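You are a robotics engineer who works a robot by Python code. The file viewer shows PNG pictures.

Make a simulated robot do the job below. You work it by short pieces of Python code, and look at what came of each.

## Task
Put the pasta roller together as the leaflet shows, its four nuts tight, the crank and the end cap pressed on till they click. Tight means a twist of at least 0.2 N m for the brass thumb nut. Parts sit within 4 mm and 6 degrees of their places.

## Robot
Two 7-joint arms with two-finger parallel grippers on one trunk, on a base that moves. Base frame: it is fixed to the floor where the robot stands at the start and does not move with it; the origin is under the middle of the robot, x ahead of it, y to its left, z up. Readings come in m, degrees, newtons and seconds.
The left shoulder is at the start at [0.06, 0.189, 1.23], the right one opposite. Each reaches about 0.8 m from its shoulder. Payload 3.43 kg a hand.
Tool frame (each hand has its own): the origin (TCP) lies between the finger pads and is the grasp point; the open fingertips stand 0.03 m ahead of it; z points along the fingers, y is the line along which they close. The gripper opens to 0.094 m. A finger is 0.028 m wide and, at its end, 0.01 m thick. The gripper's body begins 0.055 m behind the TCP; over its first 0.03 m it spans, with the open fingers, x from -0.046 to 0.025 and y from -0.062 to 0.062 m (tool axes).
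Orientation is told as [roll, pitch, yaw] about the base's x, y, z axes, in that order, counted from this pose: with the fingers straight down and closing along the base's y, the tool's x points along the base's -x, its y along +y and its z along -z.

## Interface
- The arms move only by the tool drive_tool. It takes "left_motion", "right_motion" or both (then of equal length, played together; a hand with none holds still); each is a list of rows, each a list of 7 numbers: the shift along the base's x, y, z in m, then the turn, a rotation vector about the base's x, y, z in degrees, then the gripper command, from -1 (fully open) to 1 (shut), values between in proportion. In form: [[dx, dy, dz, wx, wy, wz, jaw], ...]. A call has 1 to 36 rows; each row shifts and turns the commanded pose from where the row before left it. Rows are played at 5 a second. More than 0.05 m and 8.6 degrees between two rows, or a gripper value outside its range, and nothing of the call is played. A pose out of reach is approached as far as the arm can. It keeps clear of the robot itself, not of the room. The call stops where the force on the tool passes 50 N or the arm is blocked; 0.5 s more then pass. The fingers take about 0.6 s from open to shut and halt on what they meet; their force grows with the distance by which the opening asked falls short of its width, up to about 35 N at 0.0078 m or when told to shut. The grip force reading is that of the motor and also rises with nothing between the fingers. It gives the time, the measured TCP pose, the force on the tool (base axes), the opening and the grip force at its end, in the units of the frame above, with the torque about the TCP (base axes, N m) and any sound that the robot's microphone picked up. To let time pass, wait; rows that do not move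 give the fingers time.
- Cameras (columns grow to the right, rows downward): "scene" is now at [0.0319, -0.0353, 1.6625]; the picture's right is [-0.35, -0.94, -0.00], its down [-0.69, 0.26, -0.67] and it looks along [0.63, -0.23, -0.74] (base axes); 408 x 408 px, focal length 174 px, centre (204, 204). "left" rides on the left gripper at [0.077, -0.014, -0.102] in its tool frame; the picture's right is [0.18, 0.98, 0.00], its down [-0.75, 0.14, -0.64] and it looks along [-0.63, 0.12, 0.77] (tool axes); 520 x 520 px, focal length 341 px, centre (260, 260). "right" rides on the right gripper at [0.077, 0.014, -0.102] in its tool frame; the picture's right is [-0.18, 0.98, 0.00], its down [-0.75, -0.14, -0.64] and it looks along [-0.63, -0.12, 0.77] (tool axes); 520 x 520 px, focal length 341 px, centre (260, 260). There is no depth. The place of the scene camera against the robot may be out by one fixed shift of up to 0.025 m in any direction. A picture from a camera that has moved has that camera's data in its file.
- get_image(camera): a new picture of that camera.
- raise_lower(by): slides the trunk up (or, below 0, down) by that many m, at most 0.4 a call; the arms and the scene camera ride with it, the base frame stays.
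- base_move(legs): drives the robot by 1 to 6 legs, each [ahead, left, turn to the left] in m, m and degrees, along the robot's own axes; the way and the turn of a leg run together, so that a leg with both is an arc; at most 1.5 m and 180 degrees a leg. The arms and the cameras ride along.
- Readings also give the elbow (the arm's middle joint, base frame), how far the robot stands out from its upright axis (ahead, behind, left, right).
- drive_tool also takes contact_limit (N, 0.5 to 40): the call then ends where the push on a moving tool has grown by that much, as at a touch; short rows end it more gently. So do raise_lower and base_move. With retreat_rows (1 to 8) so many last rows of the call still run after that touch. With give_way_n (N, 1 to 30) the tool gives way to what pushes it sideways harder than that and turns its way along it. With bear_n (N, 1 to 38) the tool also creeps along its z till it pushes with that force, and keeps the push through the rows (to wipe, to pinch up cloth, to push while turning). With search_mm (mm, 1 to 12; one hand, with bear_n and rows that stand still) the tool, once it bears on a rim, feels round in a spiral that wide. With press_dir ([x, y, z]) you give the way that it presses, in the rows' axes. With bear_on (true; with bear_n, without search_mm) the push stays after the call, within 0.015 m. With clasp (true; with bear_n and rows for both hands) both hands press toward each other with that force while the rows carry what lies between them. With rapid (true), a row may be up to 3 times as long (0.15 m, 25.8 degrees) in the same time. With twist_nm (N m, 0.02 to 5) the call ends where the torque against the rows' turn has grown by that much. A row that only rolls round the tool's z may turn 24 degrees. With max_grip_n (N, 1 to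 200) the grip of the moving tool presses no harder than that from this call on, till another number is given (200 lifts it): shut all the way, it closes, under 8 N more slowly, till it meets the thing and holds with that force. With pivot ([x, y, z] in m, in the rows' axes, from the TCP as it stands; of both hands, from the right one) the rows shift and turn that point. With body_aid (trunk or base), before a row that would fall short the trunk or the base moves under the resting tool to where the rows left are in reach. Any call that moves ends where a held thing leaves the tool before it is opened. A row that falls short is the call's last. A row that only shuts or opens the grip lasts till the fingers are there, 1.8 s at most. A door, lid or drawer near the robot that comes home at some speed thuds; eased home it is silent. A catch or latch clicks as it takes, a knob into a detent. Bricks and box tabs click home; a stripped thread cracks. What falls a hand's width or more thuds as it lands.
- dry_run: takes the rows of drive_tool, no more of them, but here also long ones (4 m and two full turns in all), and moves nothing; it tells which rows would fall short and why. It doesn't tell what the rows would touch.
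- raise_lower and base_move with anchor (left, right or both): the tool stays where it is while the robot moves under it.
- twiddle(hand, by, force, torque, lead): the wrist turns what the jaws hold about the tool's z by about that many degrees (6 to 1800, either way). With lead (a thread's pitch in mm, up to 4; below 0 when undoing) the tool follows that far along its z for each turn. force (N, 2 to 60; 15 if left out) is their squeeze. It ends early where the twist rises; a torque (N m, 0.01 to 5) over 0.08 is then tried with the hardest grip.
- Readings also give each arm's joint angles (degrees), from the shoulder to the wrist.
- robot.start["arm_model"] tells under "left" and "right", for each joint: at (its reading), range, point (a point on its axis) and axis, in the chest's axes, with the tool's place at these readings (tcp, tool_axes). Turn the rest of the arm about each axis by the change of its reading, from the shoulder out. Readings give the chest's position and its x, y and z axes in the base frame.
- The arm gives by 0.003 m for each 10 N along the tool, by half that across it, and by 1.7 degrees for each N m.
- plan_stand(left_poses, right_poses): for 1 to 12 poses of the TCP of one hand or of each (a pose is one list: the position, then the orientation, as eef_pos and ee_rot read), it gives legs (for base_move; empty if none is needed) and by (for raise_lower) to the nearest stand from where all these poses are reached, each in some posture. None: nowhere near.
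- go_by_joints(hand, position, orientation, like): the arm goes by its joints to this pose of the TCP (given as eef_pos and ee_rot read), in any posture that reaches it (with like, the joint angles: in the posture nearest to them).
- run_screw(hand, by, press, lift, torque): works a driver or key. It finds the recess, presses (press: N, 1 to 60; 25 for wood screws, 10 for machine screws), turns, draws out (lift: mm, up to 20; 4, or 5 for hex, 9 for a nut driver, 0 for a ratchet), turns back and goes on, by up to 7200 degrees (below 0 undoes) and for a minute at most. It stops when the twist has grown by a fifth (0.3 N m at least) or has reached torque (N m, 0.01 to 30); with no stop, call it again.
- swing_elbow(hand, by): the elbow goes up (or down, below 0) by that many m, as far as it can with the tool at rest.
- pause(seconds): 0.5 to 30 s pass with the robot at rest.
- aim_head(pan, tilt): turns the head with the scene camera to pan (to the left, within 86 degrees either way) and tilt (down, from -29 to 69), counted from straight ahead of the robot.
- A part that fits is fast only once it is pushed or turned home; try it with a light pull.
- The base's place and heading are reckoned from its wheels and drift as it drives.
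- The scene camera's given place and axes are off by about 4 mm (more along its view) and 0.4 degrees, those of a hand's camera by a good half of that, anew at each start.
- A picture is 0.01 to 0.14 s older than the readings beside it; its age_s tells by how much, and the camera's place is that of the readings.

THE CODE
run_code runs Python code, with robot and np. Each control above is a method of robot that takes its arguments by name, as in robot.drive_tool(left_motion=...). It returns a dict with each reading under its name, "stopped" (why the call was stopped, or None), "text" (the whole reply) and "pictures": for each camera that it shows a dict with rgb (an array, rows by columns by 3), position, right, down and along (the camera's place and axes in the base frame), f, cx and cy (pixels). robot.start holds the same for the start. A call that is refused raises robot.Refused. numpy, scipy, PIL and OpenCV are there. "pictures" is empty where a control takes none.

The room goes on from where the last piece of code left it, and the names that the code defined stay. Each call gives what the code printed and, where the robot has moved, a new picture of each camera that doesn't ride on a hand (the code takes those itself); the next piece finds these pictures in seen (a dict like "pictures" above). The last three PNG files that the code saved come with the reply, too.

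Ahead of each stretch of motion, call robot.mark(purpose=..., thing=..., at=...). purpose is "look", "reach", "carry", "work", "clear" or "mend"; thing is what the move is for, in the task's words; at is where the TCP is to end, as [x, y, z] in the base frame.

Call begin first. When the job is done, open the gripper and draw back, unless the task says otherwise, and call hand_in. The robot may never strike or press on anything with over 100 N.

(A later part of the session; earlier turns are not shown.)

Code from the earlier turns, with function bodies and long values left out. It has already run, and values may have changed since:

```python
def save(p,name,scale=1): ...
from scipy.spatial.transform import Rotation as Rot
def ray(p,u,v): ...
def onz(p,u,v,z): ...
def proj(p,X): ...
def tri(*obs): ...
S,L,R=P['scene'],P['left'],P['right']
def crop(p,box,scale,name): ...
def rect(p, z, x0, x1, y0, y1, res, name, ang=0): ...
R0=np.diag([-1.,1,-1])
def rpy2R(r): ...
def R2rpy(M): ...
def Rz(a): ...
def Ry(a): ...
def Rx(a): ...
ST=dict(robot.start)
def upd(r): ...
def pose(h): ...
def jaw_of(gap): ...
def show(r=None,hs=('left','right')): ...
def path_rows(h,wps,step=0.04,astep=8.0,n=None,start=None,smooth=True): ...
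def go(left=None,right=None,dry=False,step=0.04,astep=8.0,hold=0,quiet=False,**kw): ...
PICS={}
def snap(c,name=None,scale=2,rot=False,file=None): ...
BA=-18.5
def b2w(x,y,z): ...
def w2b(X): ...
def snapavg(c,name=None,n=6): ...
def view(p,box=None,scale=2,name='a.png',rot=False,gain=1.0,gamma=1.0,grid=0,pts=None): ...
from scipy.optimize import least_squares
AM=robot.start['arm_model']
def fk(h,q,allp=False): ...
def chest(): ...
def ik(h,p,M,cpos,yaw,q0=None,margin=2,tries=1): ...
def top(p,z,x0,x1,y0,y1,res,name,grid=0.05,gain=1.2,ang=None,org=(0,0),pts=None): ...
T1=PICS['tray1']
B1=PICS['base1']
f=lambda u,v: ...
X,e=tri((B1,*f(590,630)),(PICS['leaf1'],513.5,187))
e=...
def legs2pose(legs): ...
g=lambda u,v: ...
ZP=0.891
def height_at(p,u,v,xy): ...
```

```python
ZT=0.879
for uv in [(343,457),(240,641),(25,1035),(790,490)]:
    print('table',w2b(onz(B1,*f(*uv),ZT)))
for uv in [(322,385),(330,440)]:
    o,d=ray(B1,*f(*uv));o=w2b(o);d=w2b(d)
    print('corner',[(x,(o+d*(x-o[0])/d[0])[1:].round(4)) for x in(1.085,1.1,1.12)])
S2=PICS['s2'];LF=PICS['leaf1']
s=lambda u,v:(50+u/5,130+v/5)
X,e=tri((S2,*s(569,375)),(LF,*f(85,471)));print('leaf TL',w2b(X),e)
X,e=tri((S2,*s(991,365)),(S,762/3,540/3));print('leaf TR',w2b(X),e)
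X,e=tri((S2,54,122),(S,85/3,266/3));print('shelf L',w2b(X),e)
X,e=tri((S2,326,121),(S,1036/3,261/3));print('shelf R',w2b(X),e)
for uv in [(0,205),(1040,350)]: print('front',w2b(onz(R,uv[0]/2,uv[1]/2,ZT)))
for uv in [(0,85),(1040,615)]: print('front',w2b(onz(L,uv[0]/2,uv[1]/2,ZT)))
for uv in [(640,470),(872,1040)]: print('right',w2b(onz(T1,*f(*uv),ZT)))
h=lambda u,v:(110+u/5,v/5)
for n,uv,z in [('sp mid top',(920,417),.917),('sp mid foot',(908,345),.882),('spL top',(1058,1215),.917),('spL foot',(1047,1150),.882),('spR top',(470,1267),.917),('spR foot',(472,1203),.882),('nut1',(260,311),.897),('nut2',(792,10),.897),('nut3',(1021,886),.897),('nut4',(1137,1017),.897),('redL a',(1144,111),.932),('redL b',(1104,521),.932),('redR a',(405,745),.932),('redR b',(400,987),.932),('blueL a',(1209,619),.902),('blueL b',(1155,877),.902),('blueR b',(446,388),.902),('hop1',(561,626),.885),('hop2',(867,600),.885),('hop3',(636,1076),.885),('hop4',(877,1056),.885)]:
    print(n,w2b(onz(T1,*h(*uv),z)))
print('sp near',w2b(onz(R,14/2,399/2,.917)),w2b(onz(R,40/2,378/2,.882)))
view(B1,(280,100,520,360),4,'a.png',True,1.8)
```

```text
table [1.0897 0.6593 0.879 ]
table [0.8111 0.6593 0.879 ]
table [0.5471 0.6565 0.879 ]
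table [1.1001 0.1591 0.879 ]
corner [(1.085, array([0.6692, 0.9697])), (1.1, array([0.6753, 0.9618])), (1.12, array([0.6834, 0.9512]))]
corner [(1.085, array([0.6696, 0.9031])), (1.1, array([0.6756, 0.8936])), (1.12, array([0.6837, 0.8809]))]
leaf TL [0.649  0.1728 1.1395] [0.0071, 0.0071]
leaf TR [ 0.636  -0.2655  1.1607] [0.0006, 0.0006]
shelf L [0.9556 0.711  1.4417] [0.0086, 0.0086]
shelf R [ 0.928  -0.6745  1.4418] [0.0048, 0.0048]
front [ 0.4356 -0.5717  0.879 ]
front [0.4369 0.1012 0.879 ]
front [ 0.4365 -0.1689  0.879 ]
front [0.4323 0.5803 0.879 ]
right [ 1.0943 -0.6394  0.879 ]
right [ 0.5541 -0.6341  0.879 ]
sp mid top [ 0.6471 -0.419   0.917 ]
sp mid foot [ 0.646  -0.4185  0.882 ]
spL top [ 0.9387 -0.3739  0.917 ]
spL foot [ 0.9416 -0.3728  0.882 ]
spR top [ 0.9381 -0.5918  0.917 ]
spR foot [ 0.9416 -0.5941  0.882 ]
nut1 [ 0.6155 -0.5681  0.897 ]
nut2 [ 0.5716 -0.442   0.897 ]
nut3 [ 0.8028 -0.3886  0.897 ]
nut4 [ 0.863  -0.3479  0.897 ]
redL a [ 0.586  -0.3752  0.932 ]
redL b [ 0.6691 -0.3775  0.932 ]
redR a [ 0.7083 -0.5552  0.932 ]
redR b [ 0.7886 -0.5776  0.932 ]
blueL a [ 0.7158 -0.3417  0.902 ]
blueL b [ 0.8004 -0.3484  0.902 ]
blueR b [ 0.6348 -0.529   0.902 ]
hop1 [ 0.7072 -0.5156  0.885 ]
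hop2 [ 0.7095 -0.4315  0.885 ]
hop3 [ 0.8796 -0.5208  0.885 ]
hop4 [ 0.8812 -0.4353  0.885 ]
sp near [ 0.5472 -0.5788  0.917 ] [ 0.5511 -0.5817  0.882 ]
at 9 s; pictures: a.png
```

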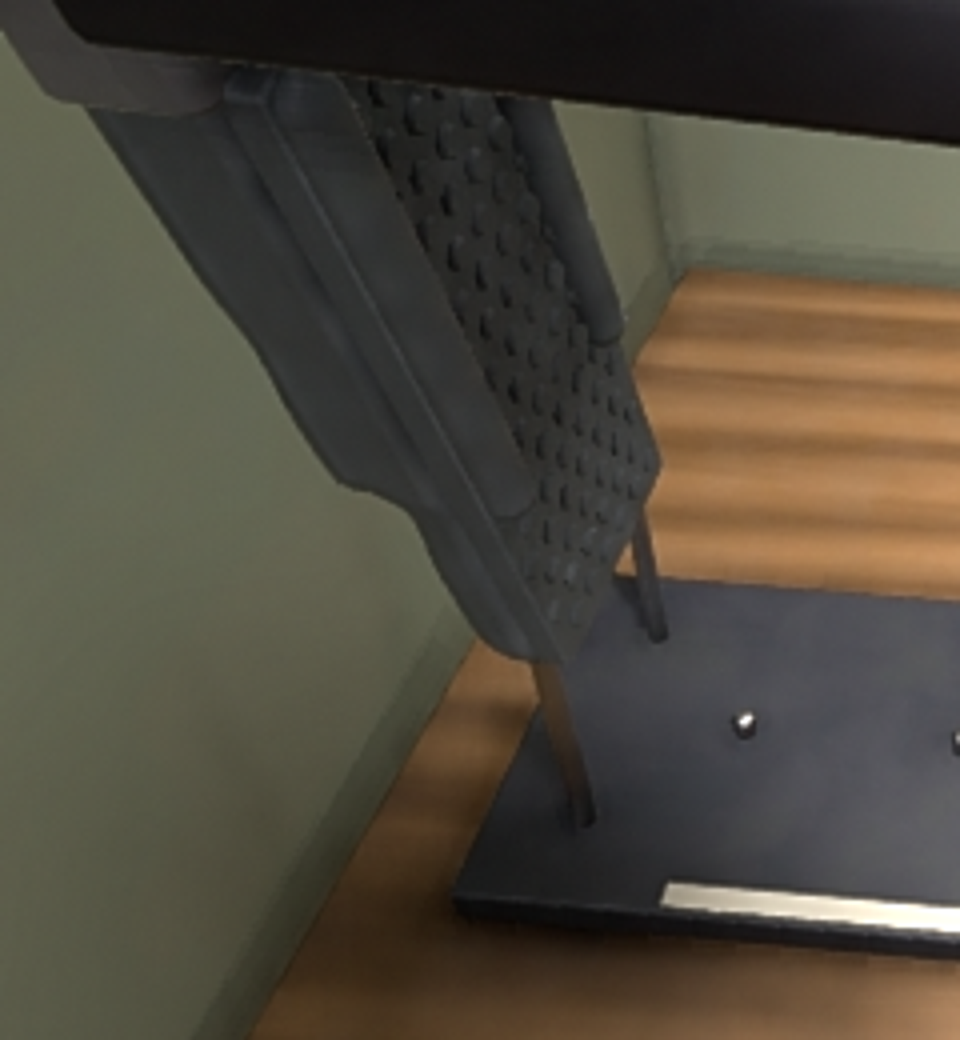

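```python
RG=np.array(AM['left']['range'])
def tool(az,tilt,flip=True):
    """az in bench frame; tilt of the fingers from straight down toward az; flip: camera on the far/upper side"""
    return Rz(BA+az)@Ry(-tilt)@R0@(Rz(180) if flip else np.eye(3))
def aik(h,p,M,stand,cz,wflip=False,full=False):
    """stand=(x',y',heading rel. bench). returns best (margin,q)"""
    C=Rz(BA+stand[2]);c=b2w(stand[0],stand[1],cz);sg=1 if h=='left' else -1
    pt=C.T@(np.array(p)-c);Mt=C.T@M
    W=pt-0.205*Mt[:,2]-np.array([0.0592,0.189*sg,0]);a=np.degrees(np.arctan2(W[1],W[0]));r=np.hypot(W[0],W[1]);z=W[2]
    best=(-99,None);al=[]
    for ph in np.arange(20,260,1.0):
        s,cs=np.sin(np.radians(ph)),np.cos(np.radians(ph))
        ex=r-(-0.0347*cs+0.2705*s);ez=z-(0.0347*s+0.2705*cs);D=np.hypot(ex,ez)
        cc=(D*D-0.1588**2-0.1625**2)/(2*0.1588*0.1625)
        if abs(cc)>1: continue
        for sgn in(1,-1):
            b=sgn*np.arccos(cc);q2=np.degrees(np.arctan2(ex,ez)-np.arctan2(0.1625*np.sin(b),0.1588+0.1625*np.cos(b)));q3=np.degrees(b)-12.26;q4=ph-q2-q3
            N=(Rz(a)@Ry(ph)).T@Mt
            q6=np.degrees(np.arccos(np.clip(N[2,2],-1,1)));q5=np.degrees(np.arctan2(N[1,2],N[0,2]));q7=np.degrees(np.arctan2(N[2,1],-N[2,0]))
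            w=lambda x:(x+180)%360-180
            if wflip or (abs(q5)>120 and wflip is None): q5,q6,q7=w(q5+180),-q6,w(q7+180)
            q=np.array([a*sg,q2,q3,q4,-sg*q5,q6,-sg*q7])
            m=min((q-RG[:,0]).min(),(RG[:,1]-q).min());al.append((m,q))
            if m>best[0]: best=(m,q)
    if full: return al
    return round(float(best[0]),1),(best[1].round(0) if best[1] is not None else None)
def stand_now():
    x,y,t=ST['robot x, y, heading'];b=w2b([x,y,0]);return (b[0],b[1],t-BA)
print(aik('right',*pose('right'),stand_now(),1.38),ST['right_joint angles'])
print(aik('left',*pose('left'),stand_now(),1.38),ST['left_joint angles'])
def gp(x,y,z,M,ahead=0.018): return b2w(x,y,z)-ahead*M[:,2]
for cz in(1.22,1.3):
  print('cz',cz)
  for st in[(0.18,-0.5,-15),(0.18,-0.5,-25),(0.18,-0.45,-35)]:
    for az in (15,30):
      M=tool(az,33)
      print(st,az,'L far',aik('left',gp(.94,-.373,.91,M),M,st,cz),'hover',aik('left',gp(.92,-.373,1.0,M),M,st,cz)[0])
    M=tool(35,33);print('   R near',aik('right',gp(.548,-.58,.91,M),M,st,cz),'R mid',aik('right',gp(.646,-.419,.91,M),M,st,cz))
  st=(0.18,0.33,0)
  for h,x,y in(('left',.814,.585),('left',.729,.584),('right',.818,.411),('right',.733,.411)):
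    for az in(45,65,80):
      M=tool(az,33);print(h,x,y,az,aik(h,gp(x,y,.92,M),M,st,cz),aik(h,gp(x,y,1.07,M),M,st,cz))
```

```text
(8.6, array([ 56.,  49.,  -2.,  78.,  11.,  46., -49.])) [56.3, 44.2, 7.1, 73.5, 11.3, 46.6, -49.8]
(-0.1, array([  5.,  67.,  -9.,  56.,   7.,  55., -32.])) [5.4, 63.2, -3.1, 54.3, 7.5, 54.7, -32.6]
cz 1.22
(0.18, -0.5, -15) 15 L far (33.4, array([   7.,   74.,    9.,   48.,  -35.,   22., -128.])) hover 32.4
(0.18, -0.5, -15) 30 L far (20.9, array([   5.,   81.,    2.,   43.,  -39.,   34., -111.])) hover 21.5
   R near (17.4, array([-25.,   8.,  77.,  85., 147.,  24.,  10.])) R mid (36.6, array([-45.,  34.,  58.,  57., 127.,   3.,  49.]))
(0.18, -0.5, -25) 15 L far (39.6, array([  19.,   64.,   19.,   55.,  -47.,   15., -117.])) hover 38.1
(0.18, -0.5, -25) 30 L far (29.0, array([ 16.,  73.,   4.,  59., -51.,  26., -98.])) hover 27.5
   R near (23.6, array([-34.,  16.,  69.,  82., 140.,  22.,  15.])) R mid (51.0, array([-53.,  44.,  42.,  61., 102.,   4.,  72.]))
(0.18, -0.45, -35) 15 L far (40.9, array([ 26.,  61.,  19.,  63., -64.,  14., -96.])) hover 39.1
(0.18, -0.45, -35) 30 L far (29.6, array([ 23.,  67.,  11.,  62., -58.,  25., -88.])) hover 28.2
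   R near (32.3, array([-33.,  24.,  60.,  82., 122.,  23.,  24.])) R mid (46.6, array([-54.,  48.,  36.,  64.,  90.,   8.,  77.]))
left 0.814 0.585 45 (29.0, array([ -2.,  66.,   3.,  76., -66.,  26., -74.])) (20.3, array([ -2.,  47.,   3.,  80., -45.,  35., -99.]))
left 0.814 0.585 65 (12.2, array([ -5.,  71.,   5.,  60., -49.,  43., -74.])) (2.9, array([ -5.,  55.,  -1.,  69., -40.,  52., -86.]))
left 0.814 0.585 80 (-2.4, array([ -6.,  81.,  -3.,  48., -40.,  57., -71.])) (-11.9, array([ -6.,  62.,  -1.,  54., -36.,  67., -79.]))
left 0.729 0.584 45 (31.1, array([ -3.,  39.,  40.,  77., -89.,  24., -48.])) (27.8, array([ -3.,  32.,   9., 102., -62.,  27., -78.]))
left 0.729 0.584 65 (21.7, array([ -6.,  59.,   5.,  90., -69.,  33., -47.])) (13.0, array([ -6.,  39.,   5.,  94., -50.,  42., -71.]))
left 0.729 0.584 80 (12.3, array([ -7.,  65.,   1.,  83., -53.,  43., -49.])) (1.5, array([ -7.,  44.,   4.,  85., -43.,  53., -65.]))
right 0.818 0.411 45 (35.6, array([-20.,  69.,  10.,  56.,  43.,  19., 118.])) (24.8, array([-20.,  52.,   7.,  63.,  27.,  30., 136.]))
right 0.818 0.411 65 (19.1, array([-17.,  81.,  -4.,  53.,  44.,  36.,  99.])) (9.0, array([-17.,  59.,   4.,  53.,  34.,  46., 112.]))
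right 0.818 0.411 80 (0.1, array([-15.,  90.,  -3.,  29.,  37.,  55.,  96.])) (-7.2, array([-15.,  69.,  -1.,  39.,  34.,  62., 102.]))
right 0.733 0.411 45 (43.9, array([-24.,  47.,  33.,  69.,  91.,  11.,  71.])) (38.2, array([-24.,  36.,  13.,  87.,  42.,  17., 122.]))
right 0.733 0.411 65 (31.2, array([-20.,  59.,  13.,  76.,  73.,  24.,  68.])) (23.5, array([-20.,  42.,   7.,  84.,  48.,  31.,  97.]))
right 0.733 0.411 80 (20.8, array([-18.,  71.,  -5.,  78.,  59.,  34.,  68.])) (11.4, array([-18.,  50.,  -1.,  80.,  44.,  44.,  87.]))
cz 1.3
(0.18, -0.5, -15) 15 L far (30.6, array([   7.,   90.,    7.,   33.,  -33.,   22., -130.])) hover 37.1
(0.18, -0.5, -15) 30 L far (15.3, array([   5.,  107.,  -10.,   21.,  -34.,   40., -117.])) hover 25.2
   R near (11.8, array([-25.,  24.,  83.,  67., 152.,  29.,   4.])) R mid (27.2, array([-45.,  47.,  68.,  34., 127.,   3.,  49.]))
(0.18, -0.5, -25) 15 L far (40.9, array([  19.,   79.,   16.,   45.,  -52.,   14., -111.])) hover 41.9
(0.18, -0.5, -25) 30 L far (29.0, array([ 16.,  86.,   8.,  42., -51.,  26., -98.])) hover 31.1
   R near (18.1, array([-34.,  30.,  77.,  64., 146.,  25.,   9.])) R mid (40.9, array([-53.,  56.,  50.,  43., 115.,   4.,  59.]))
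(0.18, -0.45, -35) 15 L far (41.9, array([ 26.,  75.,  16.,  55., -76.,  13., -84.])) hover 41.9
(0.18, -0.45, -35) 30 L far (30.6, array([ 23.,  81.,  10.,  51., -62.,  24., -84.])) hover 31.2
   R near (29.4, array([-33.,  39.,  63.,  68., 131.,  26.,  14.])) R mid (46.3, array([-54.,  60.,  41.,  49., 103.,   9.,  63.]))
left 0.814 0.585 45 (30.1, array([ -2.,  77.,   6.,  64., -72.,  25., -68.])) (26.1, array([ -2.,  55.,   6.,  78., -56.,  29., -85.]))
left 0.814 0.585 65 (13.5, array([ -5.,  86.,   2.,  51., -50.,  41., -71.])) (8.8, array([ -5.,  61.,   5.,  64., -45.,  46., -79.]))
left 0.814 0.585 80 (-4.7, array([ -6.,  99.,  -4.,  30., -39.,  60., -73.])) (-5.5, array([ -6.,  70.,  -0.,  53., -39.,  61., -74.]))
left 0.729 0.584 45 (31.1, array([ -3.,  47.,  56.,  53., -89.,  24., -48.])) (31.0, array([ -3.,  42.,  11., 101., -84.,  24., -53.]))
left 0.729 0.584 65 (23.1, array([ -6.,  75.,  -0.,  85., -77.,  32., -38.])) (18.7, array([ -6.,  48.,   8.,  92., -60.,  36., -58.]))
left 0.729 0.584 80 (14.6, array([ -7.,  79.,  -1.,  76., -57.,  40., -44.])) (8.5, array([ -7.,  56.,  -2.,  88., -49.,  46., -56.]))
right 0.818 0.411 45 (36.4, array([-20.,  82.,  12.,  42.,  45.,  19., 116.])) (31.7, array([-20.,  59.,  11.,  60.,  35.,  23., 126.]))
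right 0.818 0.411 65 (17.7, array([-17.,  94.,  -0.,  33.,  42.,  37., 101.])) (16.2, array([-17.,  72.,  -6.,  59.,  40.,  39., 103.]))
right 0.818 0.411 80 (-99.0, None) (-0.7, array([-15.,  78.,  -3.,  40.,  37.,  56.,  96.]))
right 0.733 0.411 45 (43.9, array([-24.,  56.,  47.,  46.,  91.,  11.,  71.])) (43.3, array([-24.,  42.,  21.,  82.,  72.,  12.,  91.]))
right 0.733 0.411 65 (32.1, array([-20.,  72.,  12.,  68.,  82.,  23.,  59.])) (28.8, array([-20.,  49.,  12.,  81.,  61.,  26.,  82.]))
right 0.733 0.411 80 (22.2, array([-18.,  82.,  -2.,  67.,  63.,  33.,  63.])) (17.4, array([-18.,  58.,   1.,  79.,  52.,  38.,  76.]))
at 9 s; pictures: none, as the robot has not moved
```

```python
def rel(x,y,z,az,tilt,flip=True,st=None):
    st=st or stand_now()
    return b2w(st[0],st[1],0)+Rz(BA+st[2])@np.array([x,y,z]),tool(az+st[2],tilt,flip)
for cz in(1.3,1.34):
  print(aik('left',*rel(.52,.24,1.23,40,33),stand_now(),cz),aik('right',*rel(.42,-.15,1.23,60,33),stand_now(),cz))
tl=rel(.52,.24,1.23,40,33);tr=rel(.42,-.15,1.23,60,33)
def mid(h,tgt,f=0.5):
    p,M=pose(h);rv=Rot.from_matrix(tgt[1]@M.T).as_rotvec();print(h,np.degrees(rv))
mid('left',tl);mid('right',tr)
go(left=[(*tl,jaw_of(0.036))],right=[(*tr,jaw_of(0.032))],dry=True)
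```

```text
(26.5, array([ -3.,  22.,   6., 109., -51.,  28., -94.])) (16.1, array([ 11.,  18.,  -3., 129.,  55.,  39.,  65.]))
(30.3, array([ -3.,  26.,   7., 110., -63.,  25., -81.])) (19.7, array([ 11.,  15.,  12., 123.,  63.,  35.,  55.]))
left [  53.5366    7.7405 -109.5911]
right [  47.9837   20.2908 -100.4249]
16 rows; every row is in reach
at 9 s; pictures: scene
```

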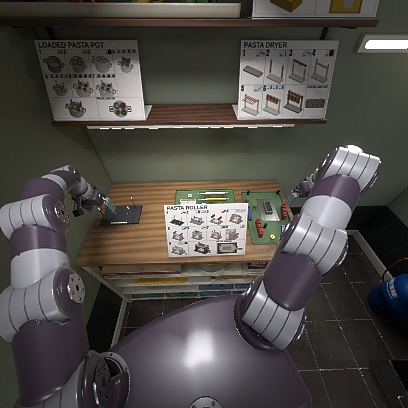

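```python
def arc_leg(tgt,st=None):
    st=st or stand_now();d=Rz(-st[2])@np.array([tgt[0]-st[0],tgt[1]-st[1],0]);th=np.radians(tgt[2]-st[2])
    if abs(th)>1e-4:
        V=np.array([[np.sin(th),-(1-np.cos(th))],[1-np.cos(th),np.sin(th)]])/th;d=np.linalg.solve(V,d[:2])
    return [float(d[0]),float(d[1]),float(np.degrees(th))]
def mark(p,t,at): robot.mark(purpose=p,thing=t,at=[round(float(x),4) for x in at])
M=tool(20,33);print(aik('left',gp(.94,-.373,.91,M),M,(0.165,-0.5,-25),1.30))
mark('reach','spacers',b2w(.94,-.373,.92))
go(left=[(*tl,jaw_of(0.036))],right=[(*tr,jaw_of(0.032))])
r=upd(robot.base_move(legs=[arc_leg((0.05,-0.35,-25))]));show(r);print(stand_now())
```

```text
(33.9, array([  18.,   86.,   11.,   37.,  -43.,   21., -117.]))
t 12.6 stopped: None
  left [0.5216 0.2381 1.2292] [  -0.4   33.  -140.5] F [0.3, -0.1, 0.5] T [0.03, 0.03, -0.01] gap 0.0359 gf 0.0 q [-3.4, 22.3, 24.4, 100.8, -72.9, 23.2, -70.4]
  right [ 0.4149 -0.1518  1.2301] [  -0.1   33.  -120.3] F [0.2, 0.2, 0.9] T [-0.01, -0.04, 0.01] gap 0.0321 gf 0.1 q [11.2, 15.4, 22.2, 119.8, 73.2, 32.6, 42.1]
  > left joints allow a turn about the tool's z of: [110.0, -280.0]
  > right joints allow a turn about the tool's z of: [130.0, -240.0]
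t 15.6 stopped: None
  left [ 0.4795 -0.5329  1.2299] [ -0.4  33.1 176.1] F [-0.3, -0.1, 0.0] T [-0.03, -0.01, 0.02] gap 0.0359 gf 0.1 q [-3.4, 22.4, 24.3, 100.8, -72.9, 23.2, -70.4]
  right [ 0.1346 -0.7443  1.2301] [   0.    33.1 -163.7] F [-0.3, 0.0, -0.1] T [-0.03, 0.01, 0.0] gap 0.0321 gf 0.0 q [11.2, 15.5, 22.2, 119.7, 73.1, 32.6, 42.1]
(np.float64(0.051279790935349366), np.float64(-0.3511761851857652), -24.9)
at 16 s; pictures: scene
```

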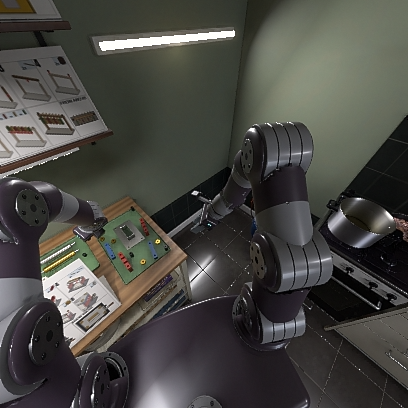

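```python
p=snapavg('scene','s3',2)
for uv in[(312,300),(322,326),(330,215),(408,305)]: print(w2b(onz(p,*uv,0.9)))
print(ST['stands out'])
p=snapavg('left','t2a');view(p,(0,0,520,330),3,'a.png',False,1.4,grid=20)
p=snapavg('right','x');view(p,None,1,'b.png',False,1.4)
```

```text
[-0.143  -0.9095  0.9   ]
[-0.2152 -0.8381  0.9   ]
[-0.0193 -1.5113  0.9   ]
[-0.4686 -1.203   0.9   ]
[0.56, 0.264, 0.277, 0.301]
at 16 s; pictures: a.png, b.png
```

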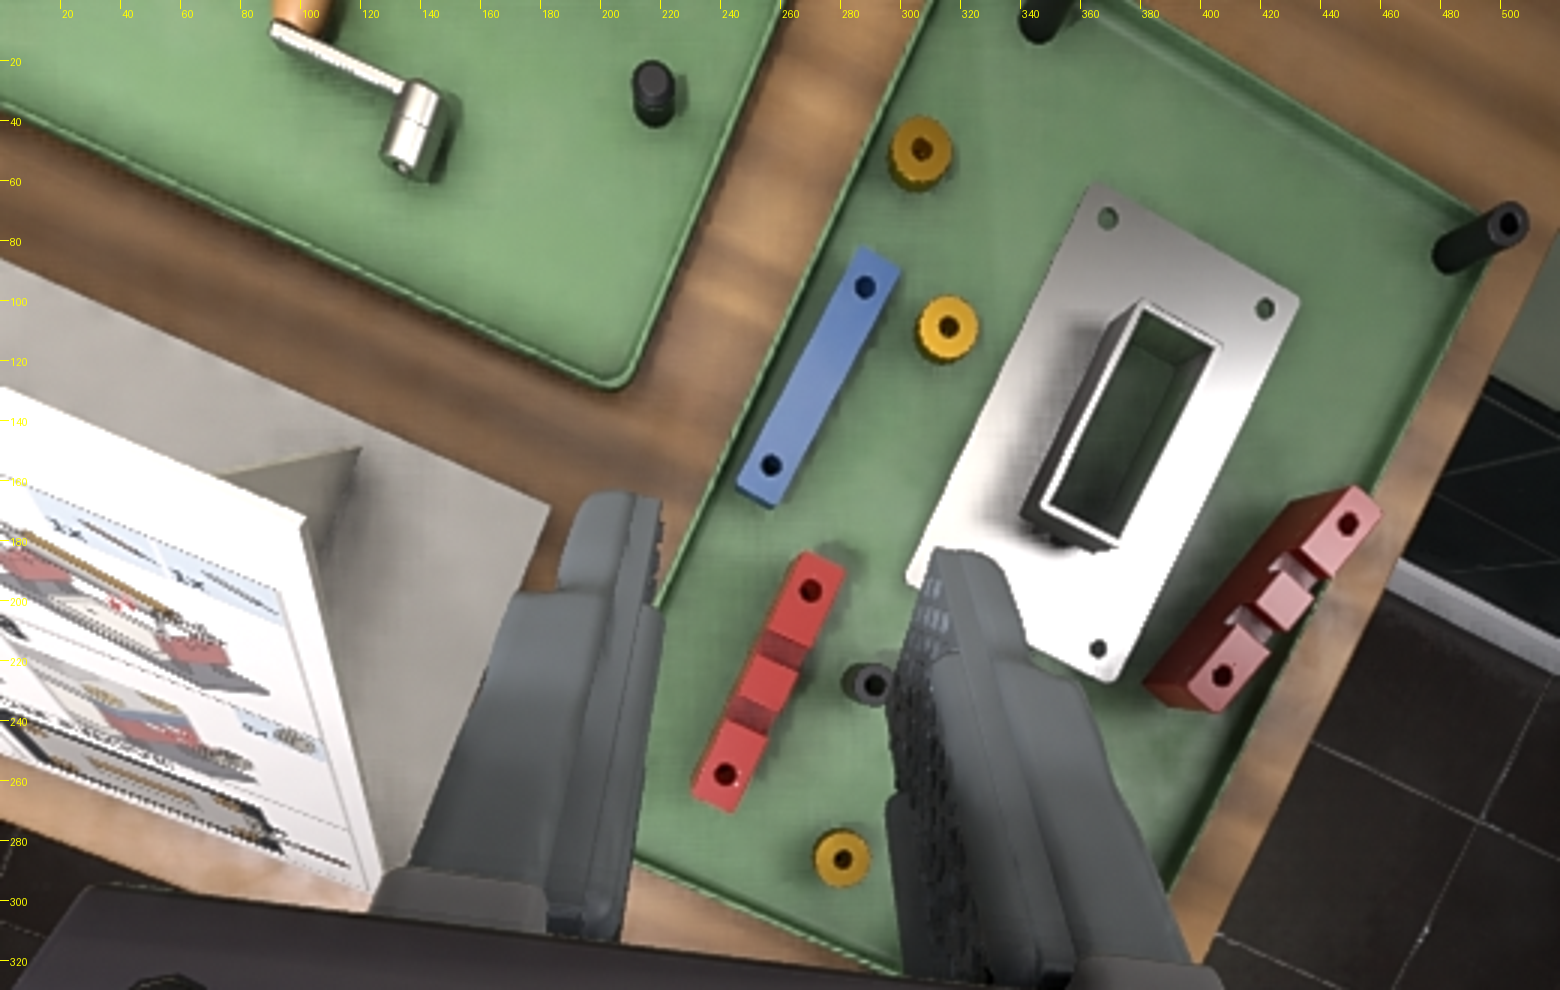

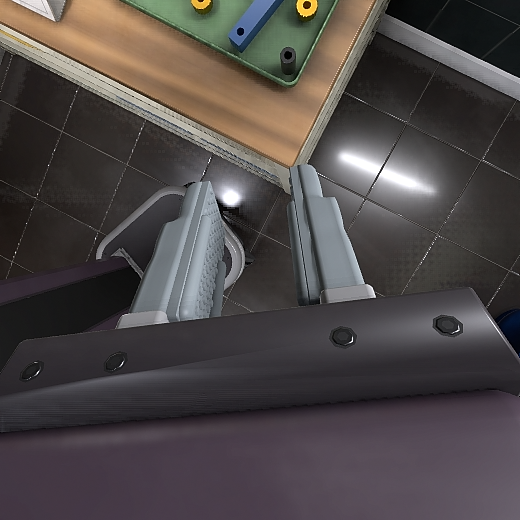

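```python
p=PICS['x'];x,y,t=ST['robot x, y, heading']
top(p,0.2,-0.1,0.6,-0.45,0.35,0.001,'a.png',0.05,2.0,ang=t,org=(x,y))
for uv in[(293,168),(0,48),(385,0)]: print(w2b(onz(p,*uv,0.879)))
top(PICS['t2a'],0.90,0.5,1.0,-0.65,-0.1,0.0005,'b.png',0.05);
```

```text
[ 0.4351 -0.6365  0.879 ]
[ 0.4075 -0.1874  0.879 ]
[ 0.6672 -0.6485  0.879 ]
at 16 s; pictures: a.png, b.png
```

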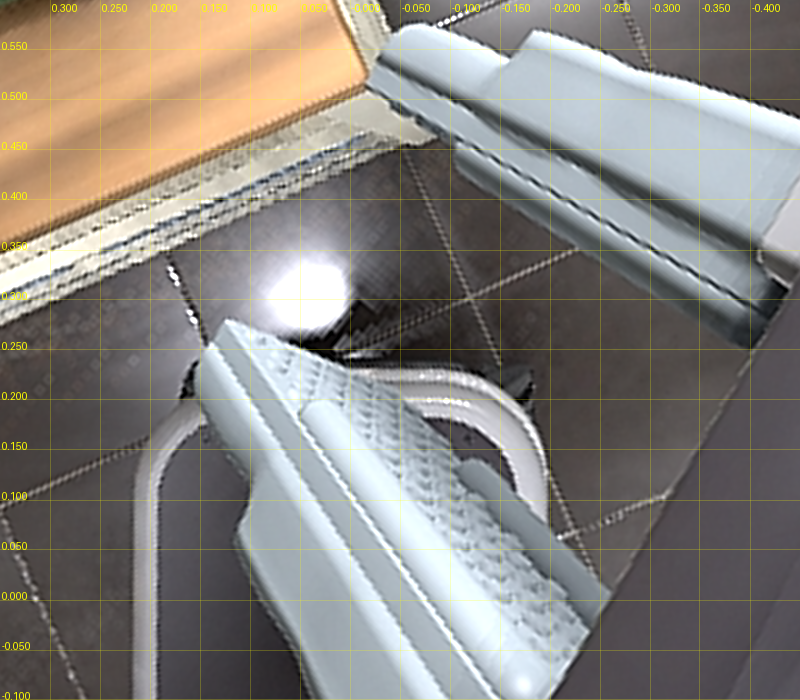

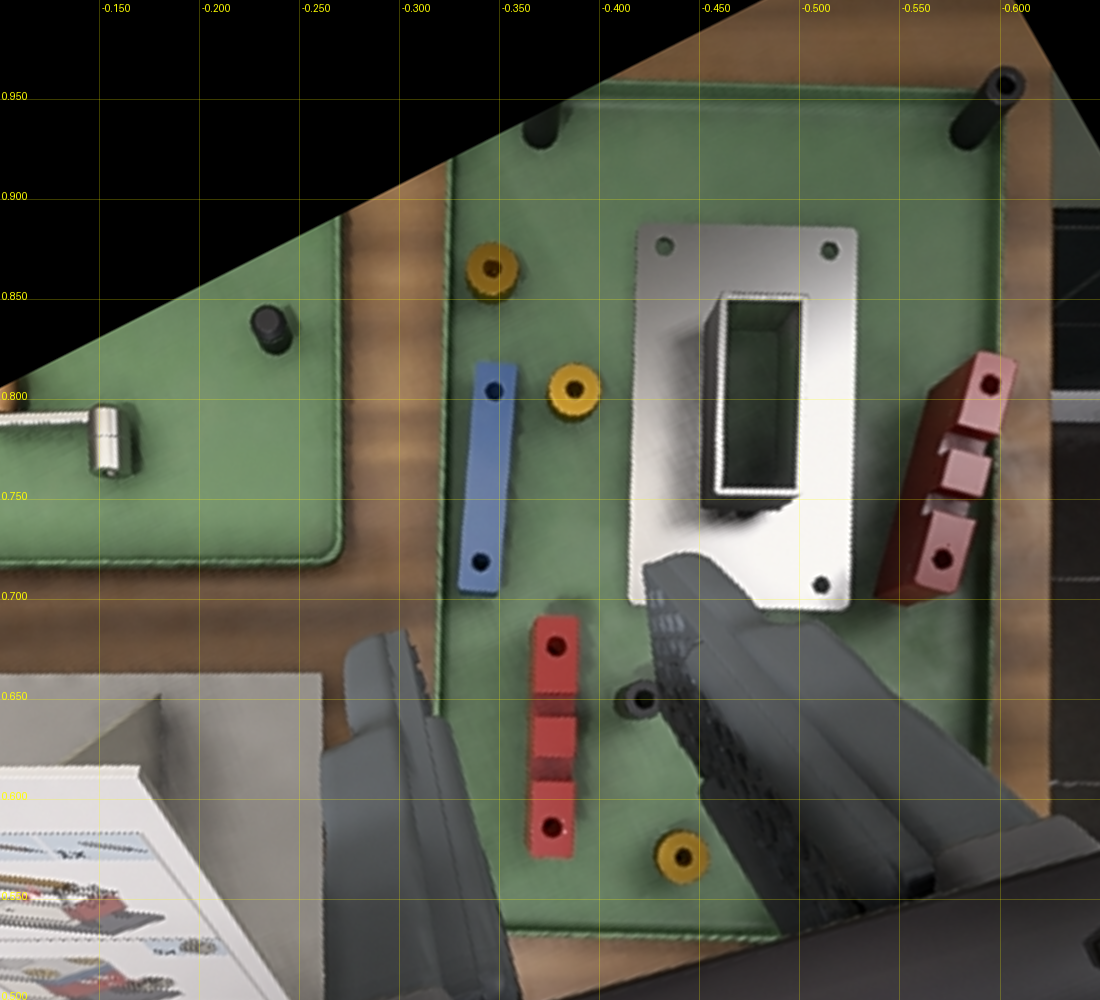

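```python
mark('reach','spacers',b2w(.94,-.373,.92))
r=upd(robot.base_move(legs=[arc_leg((0.16,-0.5,-25))]));print(r['stopped'],stand_now())
upd(robot.raise_lower(by=-0.08))
ML=tool(18,33);MR=tool(60,33)
hl=gp(.935,-.373,.975,ML);hr=gp(.548,-.58,.975,MR)
r=go(left=[(hl,ML)],right=[(hr,MR)],dry=True)
if 'every row' in r['text']:
    go(left=[(hl,ML)],right=[(hr,MR)])
    view(snapavg('left','l'),(0,0,520,340),2.5,'a.png',False,1.4,grid=20);view(snapavg('right','r'),(0,0,520,340),2.5,'b.png',False,1.4,grid=20)
```

```text
stopped in leg 1: the robot was blocked (the scanner: something stands in the base's way); the commanded pose is now the measured one (np.float64(0.15342348726611865), np.float64(-0.4922560040823302), -25.0)
8 rows; every row is in reach
t 25.7 stopped: None
  left [ 0.7611 -0.6521  0.9889] [  0.   33.1 179.6] F [-0.4, 0.1, 0.2] T [0.0, -0.02, 0.01] gap 0.0359 gf 0.1 q [18.0, 80.5, -3.1, 57.8, -44.4, 19.3, -116.0]
  right [ 0.3317 -0.7318  0.9901] [  -0.1   32.8 -138.5] F [-0.7, 0.9, 0.1] T [0.0, 0.01, -0.01] gap 0.0321 gf 0.1 q [-25.8, 40.9, 38.2, 88.4, 100.9, 28.3, 23.0]
  > left joints allow a turn about the tool's z of: [50.0, -310.0]
  > right joints allow a turn about the tool's z of: [160.0, -240.0]
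  > stops so far: 1
at 26 s; pictures: scene, a.png, b.png
```

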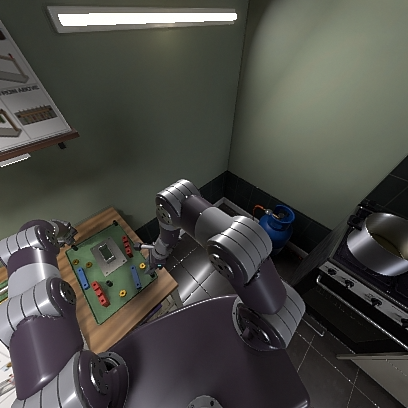

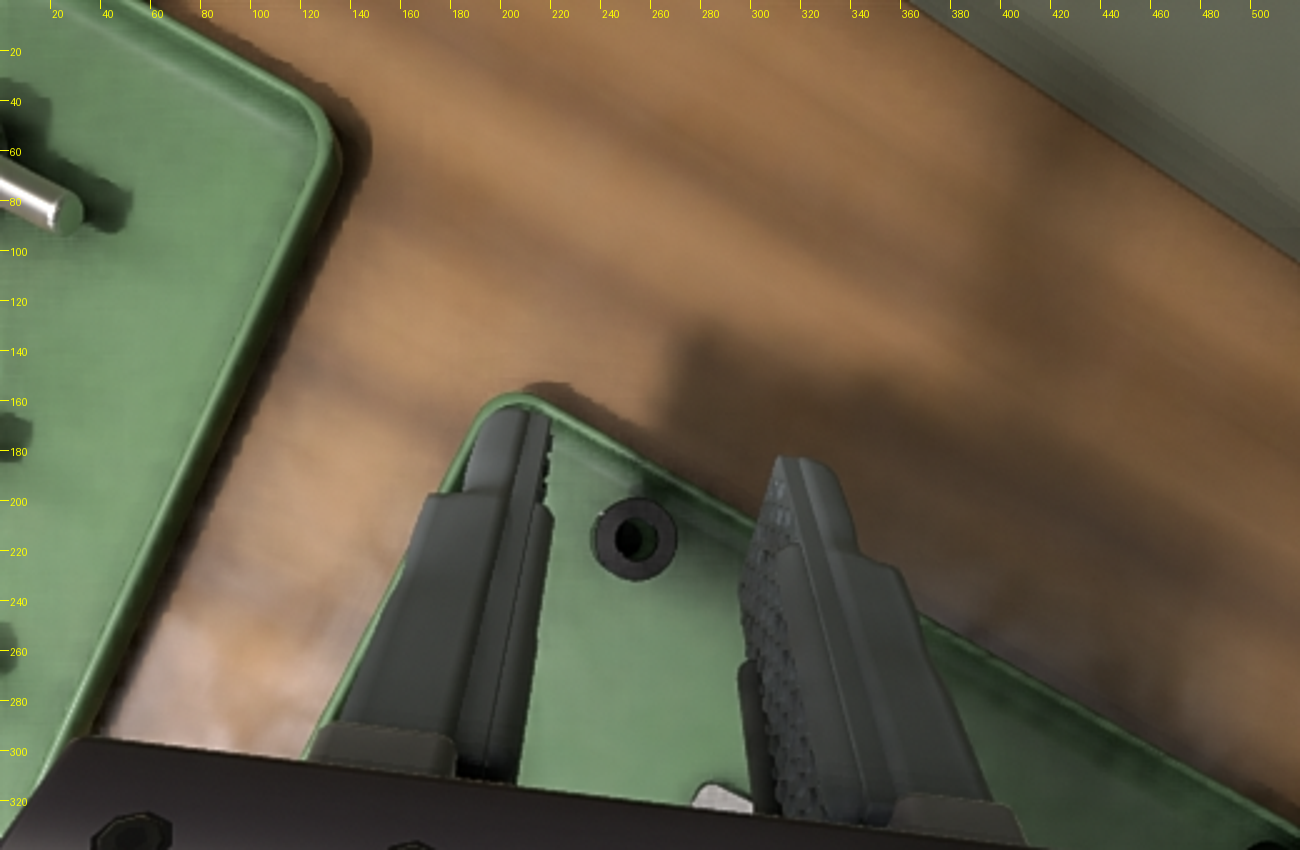

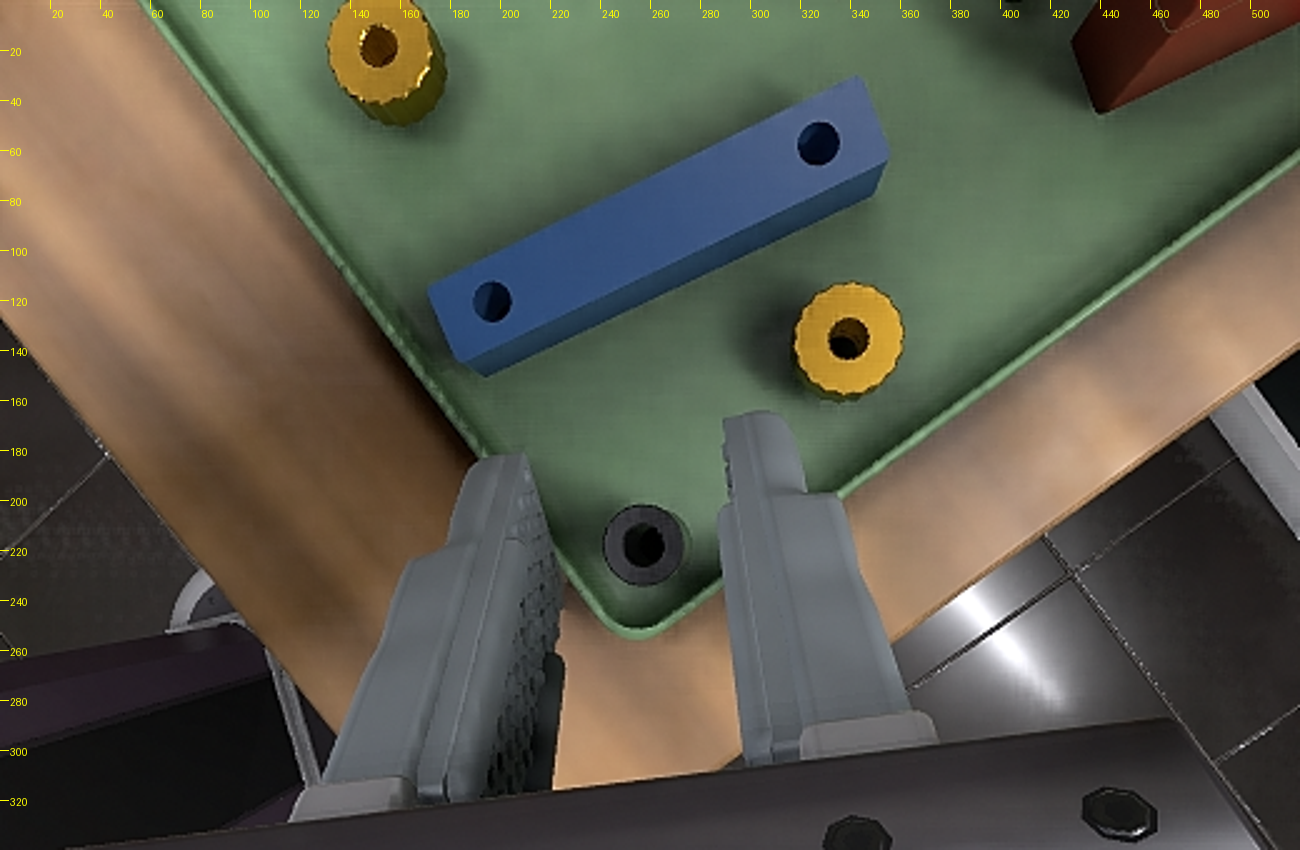

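```python
from scipy.ndimage import map_coordinates,gaussian_filter
def circ(c,r,n=48,ax=(0,0,1),a0=0,a1=360):
    ax=np.array(ax,float);ax/=np.linalg.norm(ax)
    e1=np.cross(ax,[0,1,0]) if abs(ax[1])<0.9 else np.cross(ax,[1,0,0]);e1/=np.linalg.norm(e1);e2=np.cross(ax,e1)
    t=np.radians(np.linspace(a0,a1,n,endpoint=False));c=np.array(c,float)
    return c+r*(np.outer(np.cos(t),e1)+np.outer(np.sin(t),e2)),-np.outer(np.sin(t),e1)+np.outer(np.cos(t),e2)
def seg(a,b,n=20,m=0.05):
    a=np.array(a,float);b=np.array(b,float);t=np.linspace(m,1-m,n)
    return a+np.outer(t,b-a),np.tile((b-a)/np.linalg.norm(b-a),(n,1))
def cat(cs): return np.vstack([c[0] for c in cs]),np.vstack([c[1] for c in cs])
def lin(p):
    if 'g' not in p: p['g']=[gaussian_filter(np.sqrt(np.asarray(p['rgb'],float)[...,k]+4)*16,0.6) for k in range(3)]
    return p['g']
def edges(p,X,Tn,w,thr=2.0):
    uv=proj(p,X);t=proj(p,X+1e-4*Tn)-uv;t/=np.linalg.norm(t,axis=1,keepdims=True)+1e-12;nn=np.stack([-t[:,1],t[:,0]],1)
    s=np.arange(-w-0.5,w+0.51,0.25);G=0
    for ch in lin(p):
        pr=np.mean([map_coordinates(ch,[uv[:,1,None]+nn[:,1,None]*s+k*t[:,1,None]-.5,uv[:,0,None]+nn[:,0,None]*s+k*t[:,0,None]-.5],order=1,mode='nearest') for k in(-.7,0,.7)],0)
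        G=G+(pr[:,4:]-pr[:,:-4])**2
    G=np.sqrt(G/3);s=s[2:-2];Gw=G*np.exp(-0.5*(s/(1.2*w))**2);i=np.argmax(Gw,1);N=np.arange(len(i))
    ok=(i>0)&(i<len(s)-1)&(G[N,i]>thr)&(uv>2).all(1)&(uv<2*p['cx']-2).all(1)
    lo=np.clip(i[:,None]+np.arange(-3,4),0,len(s)-1);Wt=np.maximum(G[N[:,None],lo]-0.6*G[N,i][:,None],0)+1e-9
    off=(Wt*s[lo]).sum(1)/Wt.sum(1)
    if p.get('mask') is not None:
        ok&=~p['mask'][np.clip(uv[:,1].astype(int),0,519),np.clip(uv[:,0].astype(int),0,519)]
    return uv+nn*off[:,None],nn,ok
def efit(ps,model,x0,ws=(5,3,2,1.5),thr=2.0,prior=None,quiet=False):
    """model(x,p)->(points,tangents); x in mm/deg"""
    ps=ps if isinstance(ps,list) else [ps];x=np.array(x0,float)
    for w in ws:
        ob=[edges(p,*model(x,p),w,thr) for p in ps]
        def fr(x,pr=True):
            r=[((proj(p,model(x,p)[0])-o[0])*o[1]).sum(1)[o[2]] for p,o in zip(ps,ob)]
            if prior is not None and pr: r.append((x-np.array(x0))*np.array(prior))
            return np.concatenate(r)
        x=least_squares(fr,x,loss='cauchy',f_scale=max(0.35,w/5),diff_step=None,x_scale=1.0).x
    r=fr(x,False)
    if not quiet: print('   fit',x.round(2),'n',len(r),'/',sum(len(o[2]) for o in ob),'inl',int((abs(r)<0.6).sum()),'med',np.median(abs(r)).round(2))
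    return x
def bw(x): return b2w(*(np.array(x[:3])/1000))
def ring(rs):
    return lambda x,p:cat([circ(bw(x),r/1000) for r in rs(x)])
def fitring(p,uv,z,r0,r1=None,**k):
    c=w2b(onz(p,*uv,z))*1000
    m=lambda x,p:cat([circ(bw([x[0],x[1],z*1000]),r/1000) for r in x[2:]])
    x=efit(p,m,[c[0],c[1],r0]+([r1] if r1 else []),**k);return x,proj(p,bw([x[0],x[1],z*1000]))
l,r_=PICS['l'],PICS['r']
xl,ul=fitring(l,(254,215.5),0.917,9.5,4.8,ws=(3,2,1.5));xr,ur=fitring(r_,(257,218),0.917,9.5,4.8,ws=(3,2,1.5))
_,ux=fitring(PICS['x'],(288,54),0.917,9.5,4.8,ws=(2,1.5))
X,e=tri((r_,*ur),(PICS['x'],*ux));print('spacer',w2b(X),e)
_,un=fitring(r_,(339.5,135.5),0.897,13.5,4.5,ws=(3,2,1.5));_,un2=fitring(PICS['x'],(306.5,7.5),0.897,4.5,ws=(2,1.5))
X,e=tri((r_,*un),(PICS['x'],*un2));print('nut',w2b(X),e)
_,ub=fitring(r_,(197,120.5),0.9,4.7,ws=(3,2,1.5));_,ub2=fitring(PICS['x'],(240.5,31.5),0.9,4.7,ws=(2,1.5));fitring(r_,(327,57),0.9,4.7,ws=(3,2,1.5))
X,e=tri((r_,*ub),(PICS['x'],*ub2));print('blue',w2b(X),e)
c=onz(r_,888/2.5,159/2.5,0.9);print('blue bottom',height_at(r_,874/2.5,194/2.5,c))
print(w2b(l['position']),w2b(r_['position']))
```

```text
fit [ 939.77 -374.55    9.73    5.06] n 96 / 96 inl 81 med 0.18
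   fit [ 544.02 -574.39    9.61    4.91] n 96 / 96 inl 85 med 0.15
   fit [ 546.5  -574.21    9.43    4.54] n 96 / 96 inl 90 med 0.1
spacer [ 0.5446 -0.575   0.9219] [0.0003, 0.0003]
   fit [ 612.58 -565.91   12.7     4.82] n 96 / 96 inl 96 med 0.13
   fit [ 615.31 -565.4     4.72] n 38 / 48 inl 38 med 0.08
nut [ 0.6107 -0.5671  0.9058] [0.0003, 0.0003]
   fit [ 550.8  -502.97    4.78] n 48 / 48 inl 48 med 0.06
   fit [ 554.15 -503.35    4.48] n 48 / 48 inl 48 med 0.04
   fit [ 633.12 -526.74    4.77] n 48 / 48 inl 48 med 0.03
blue [ 0.5512 -0.5061  0.9078] [0.0001, 0.0001]
blue bottom (np.float64(0.8794238894295411), np.float64(3.672553634170566e-05))
[ 0.9318 -0.3595  1.1158] [ 0.5627 -0.5866  1.1158]
at 26 s; pictures: none, as the robot has not moved
```

```python
view(r_,(200,160,340,280),8,'a.png',False,1.6,grid=10)
view(PICS['x'],(250,30,330,100),12,'b.png',False,1.6,grid=10)
view(PICS['t2a'],(400,30,520,150),8,'c.png',False,1.6,grid=10)
```

```text
at 26 s; pictures: a.png, b.png, c.png
```

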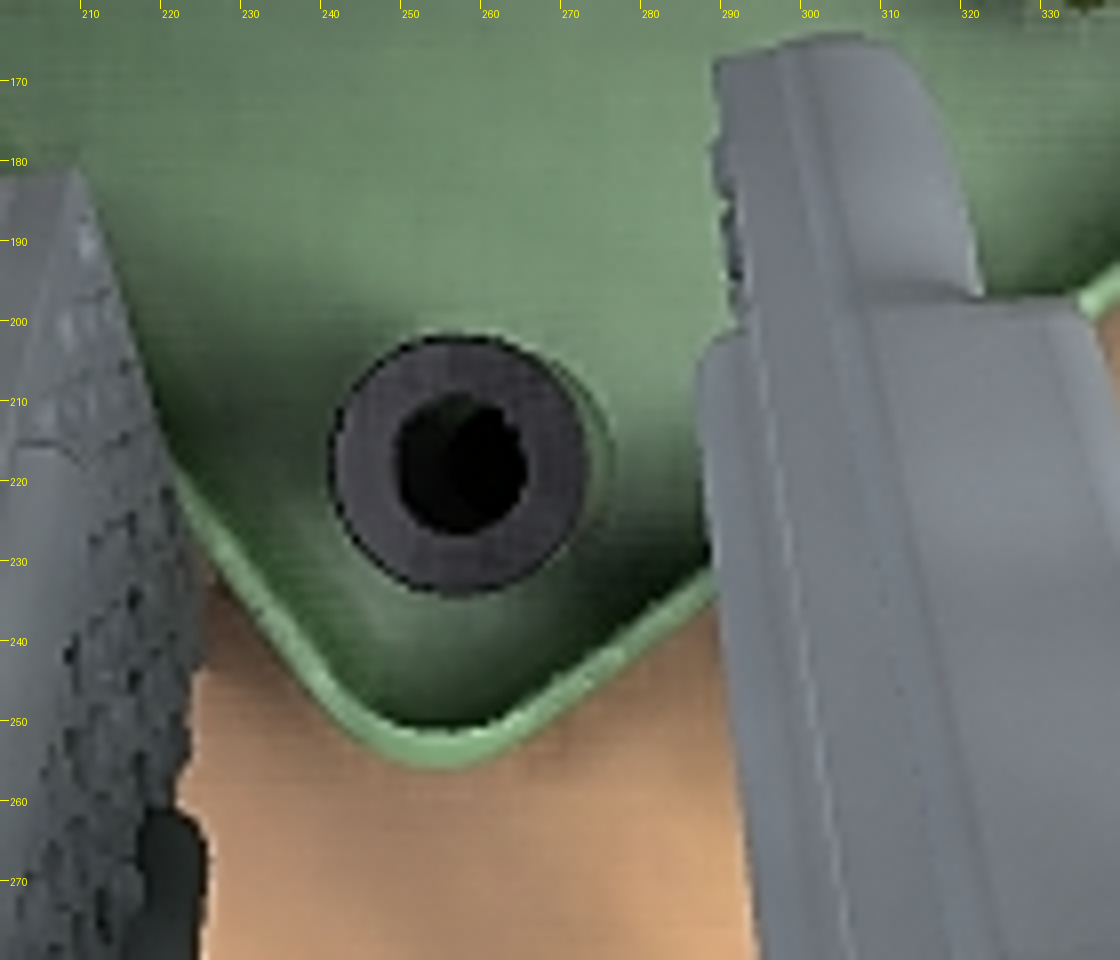

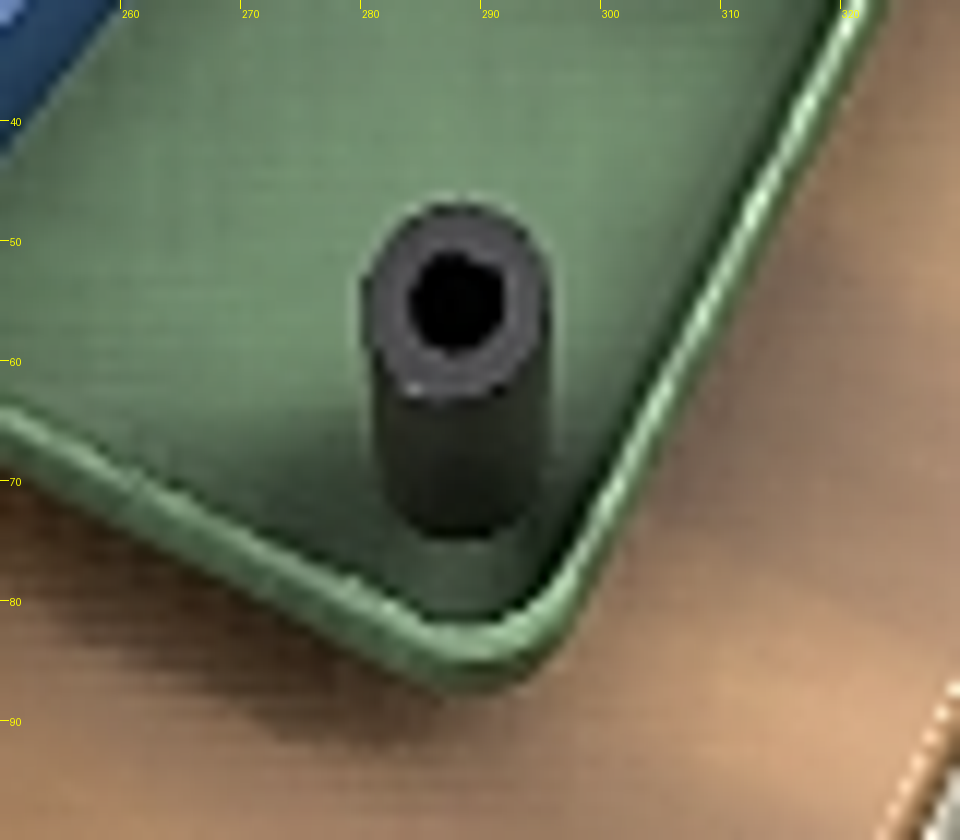

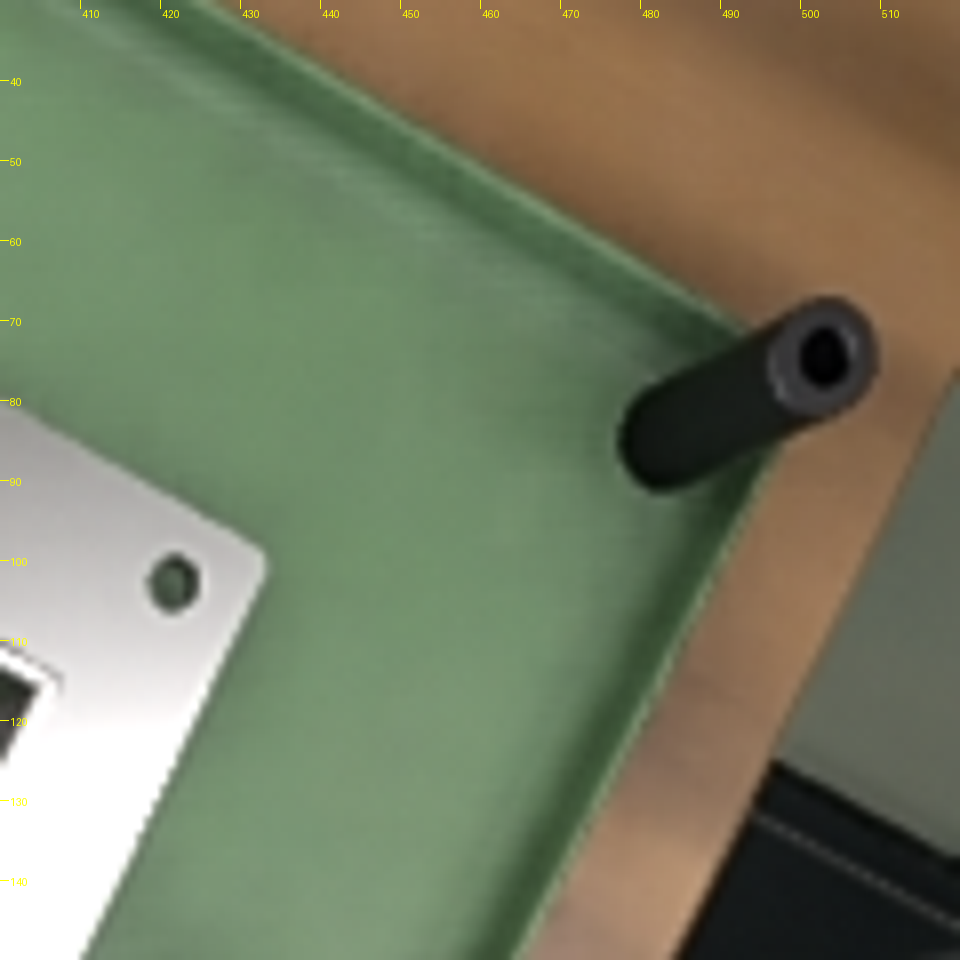

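```python
gl=gp(.9398,-.3745,.914,ML,.02);gr=gp(.5443,-.5747,.914,MR,.02)
mark('reach','spacers',gl)
go(left=[(gl+[0,0,.025],ML),(gl,ML)],right=[(gr+[0,0,.025],MR),(gr,MR)],step=0.02)
l2=snapavg('left','l2',3);r2=snapavg('right','r2',3)
for p,q,c in((l,l2,(.9398,-.3745)),(r_,r2,(.5443,-.5747))):
    m=lambda x,p:cat([circ(bw(x),r/1000) for r in x[3:]])
    efit([p,q],m,[c[0]*1000,c[1]*1000,921,9.3,4.7],ws=(4,3,2,1.5))
view(l2,(150,130,370,330),4,'a.png',False,1.6,grid=20);view(r2,(100,0,420,330),3,'b.png',False,1.6,grid=20)
```

```text
t 27.6 stopped: None
  left [ 0.7586 -0.6534  0.9318] [  0.   33.1 179.6] F [0.8, -0.6, 0.2] T [0.0, -0.02, -0.05] gap 0.0359 gf 0.1 q [17.8, 90.3, -3.3, 48.7, -45.5, 19.0, -114.6]
  right [ 0.3218 -0.726   0.9297] [   0.5   32.9 -138.2] F [-0.3, 0.4, -1.1] T [0.01, 0.03, -0.01] gap 0.0321 gf 0.0 q [-26.3, 47.9, 45.1, 78.9, 110.1, 29.5, 13.1]
  > left joints allow a turn about the tool's z of: [50.0, -310.0]
  > right joints allow a turn about the tool's z of: [170.0, -230.0]
  > stops so far: 1
   fit [ 940.92 -374.57  907.54   10.37    5.37] n 165 / 192 inl 94 med 0.44
   fit [ 544.36 -574.9   919.66    9.26    4.89] n 192 / 192 inl 143 med 0.32
at 28 s; pictures: scene, a.png, b.png
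```

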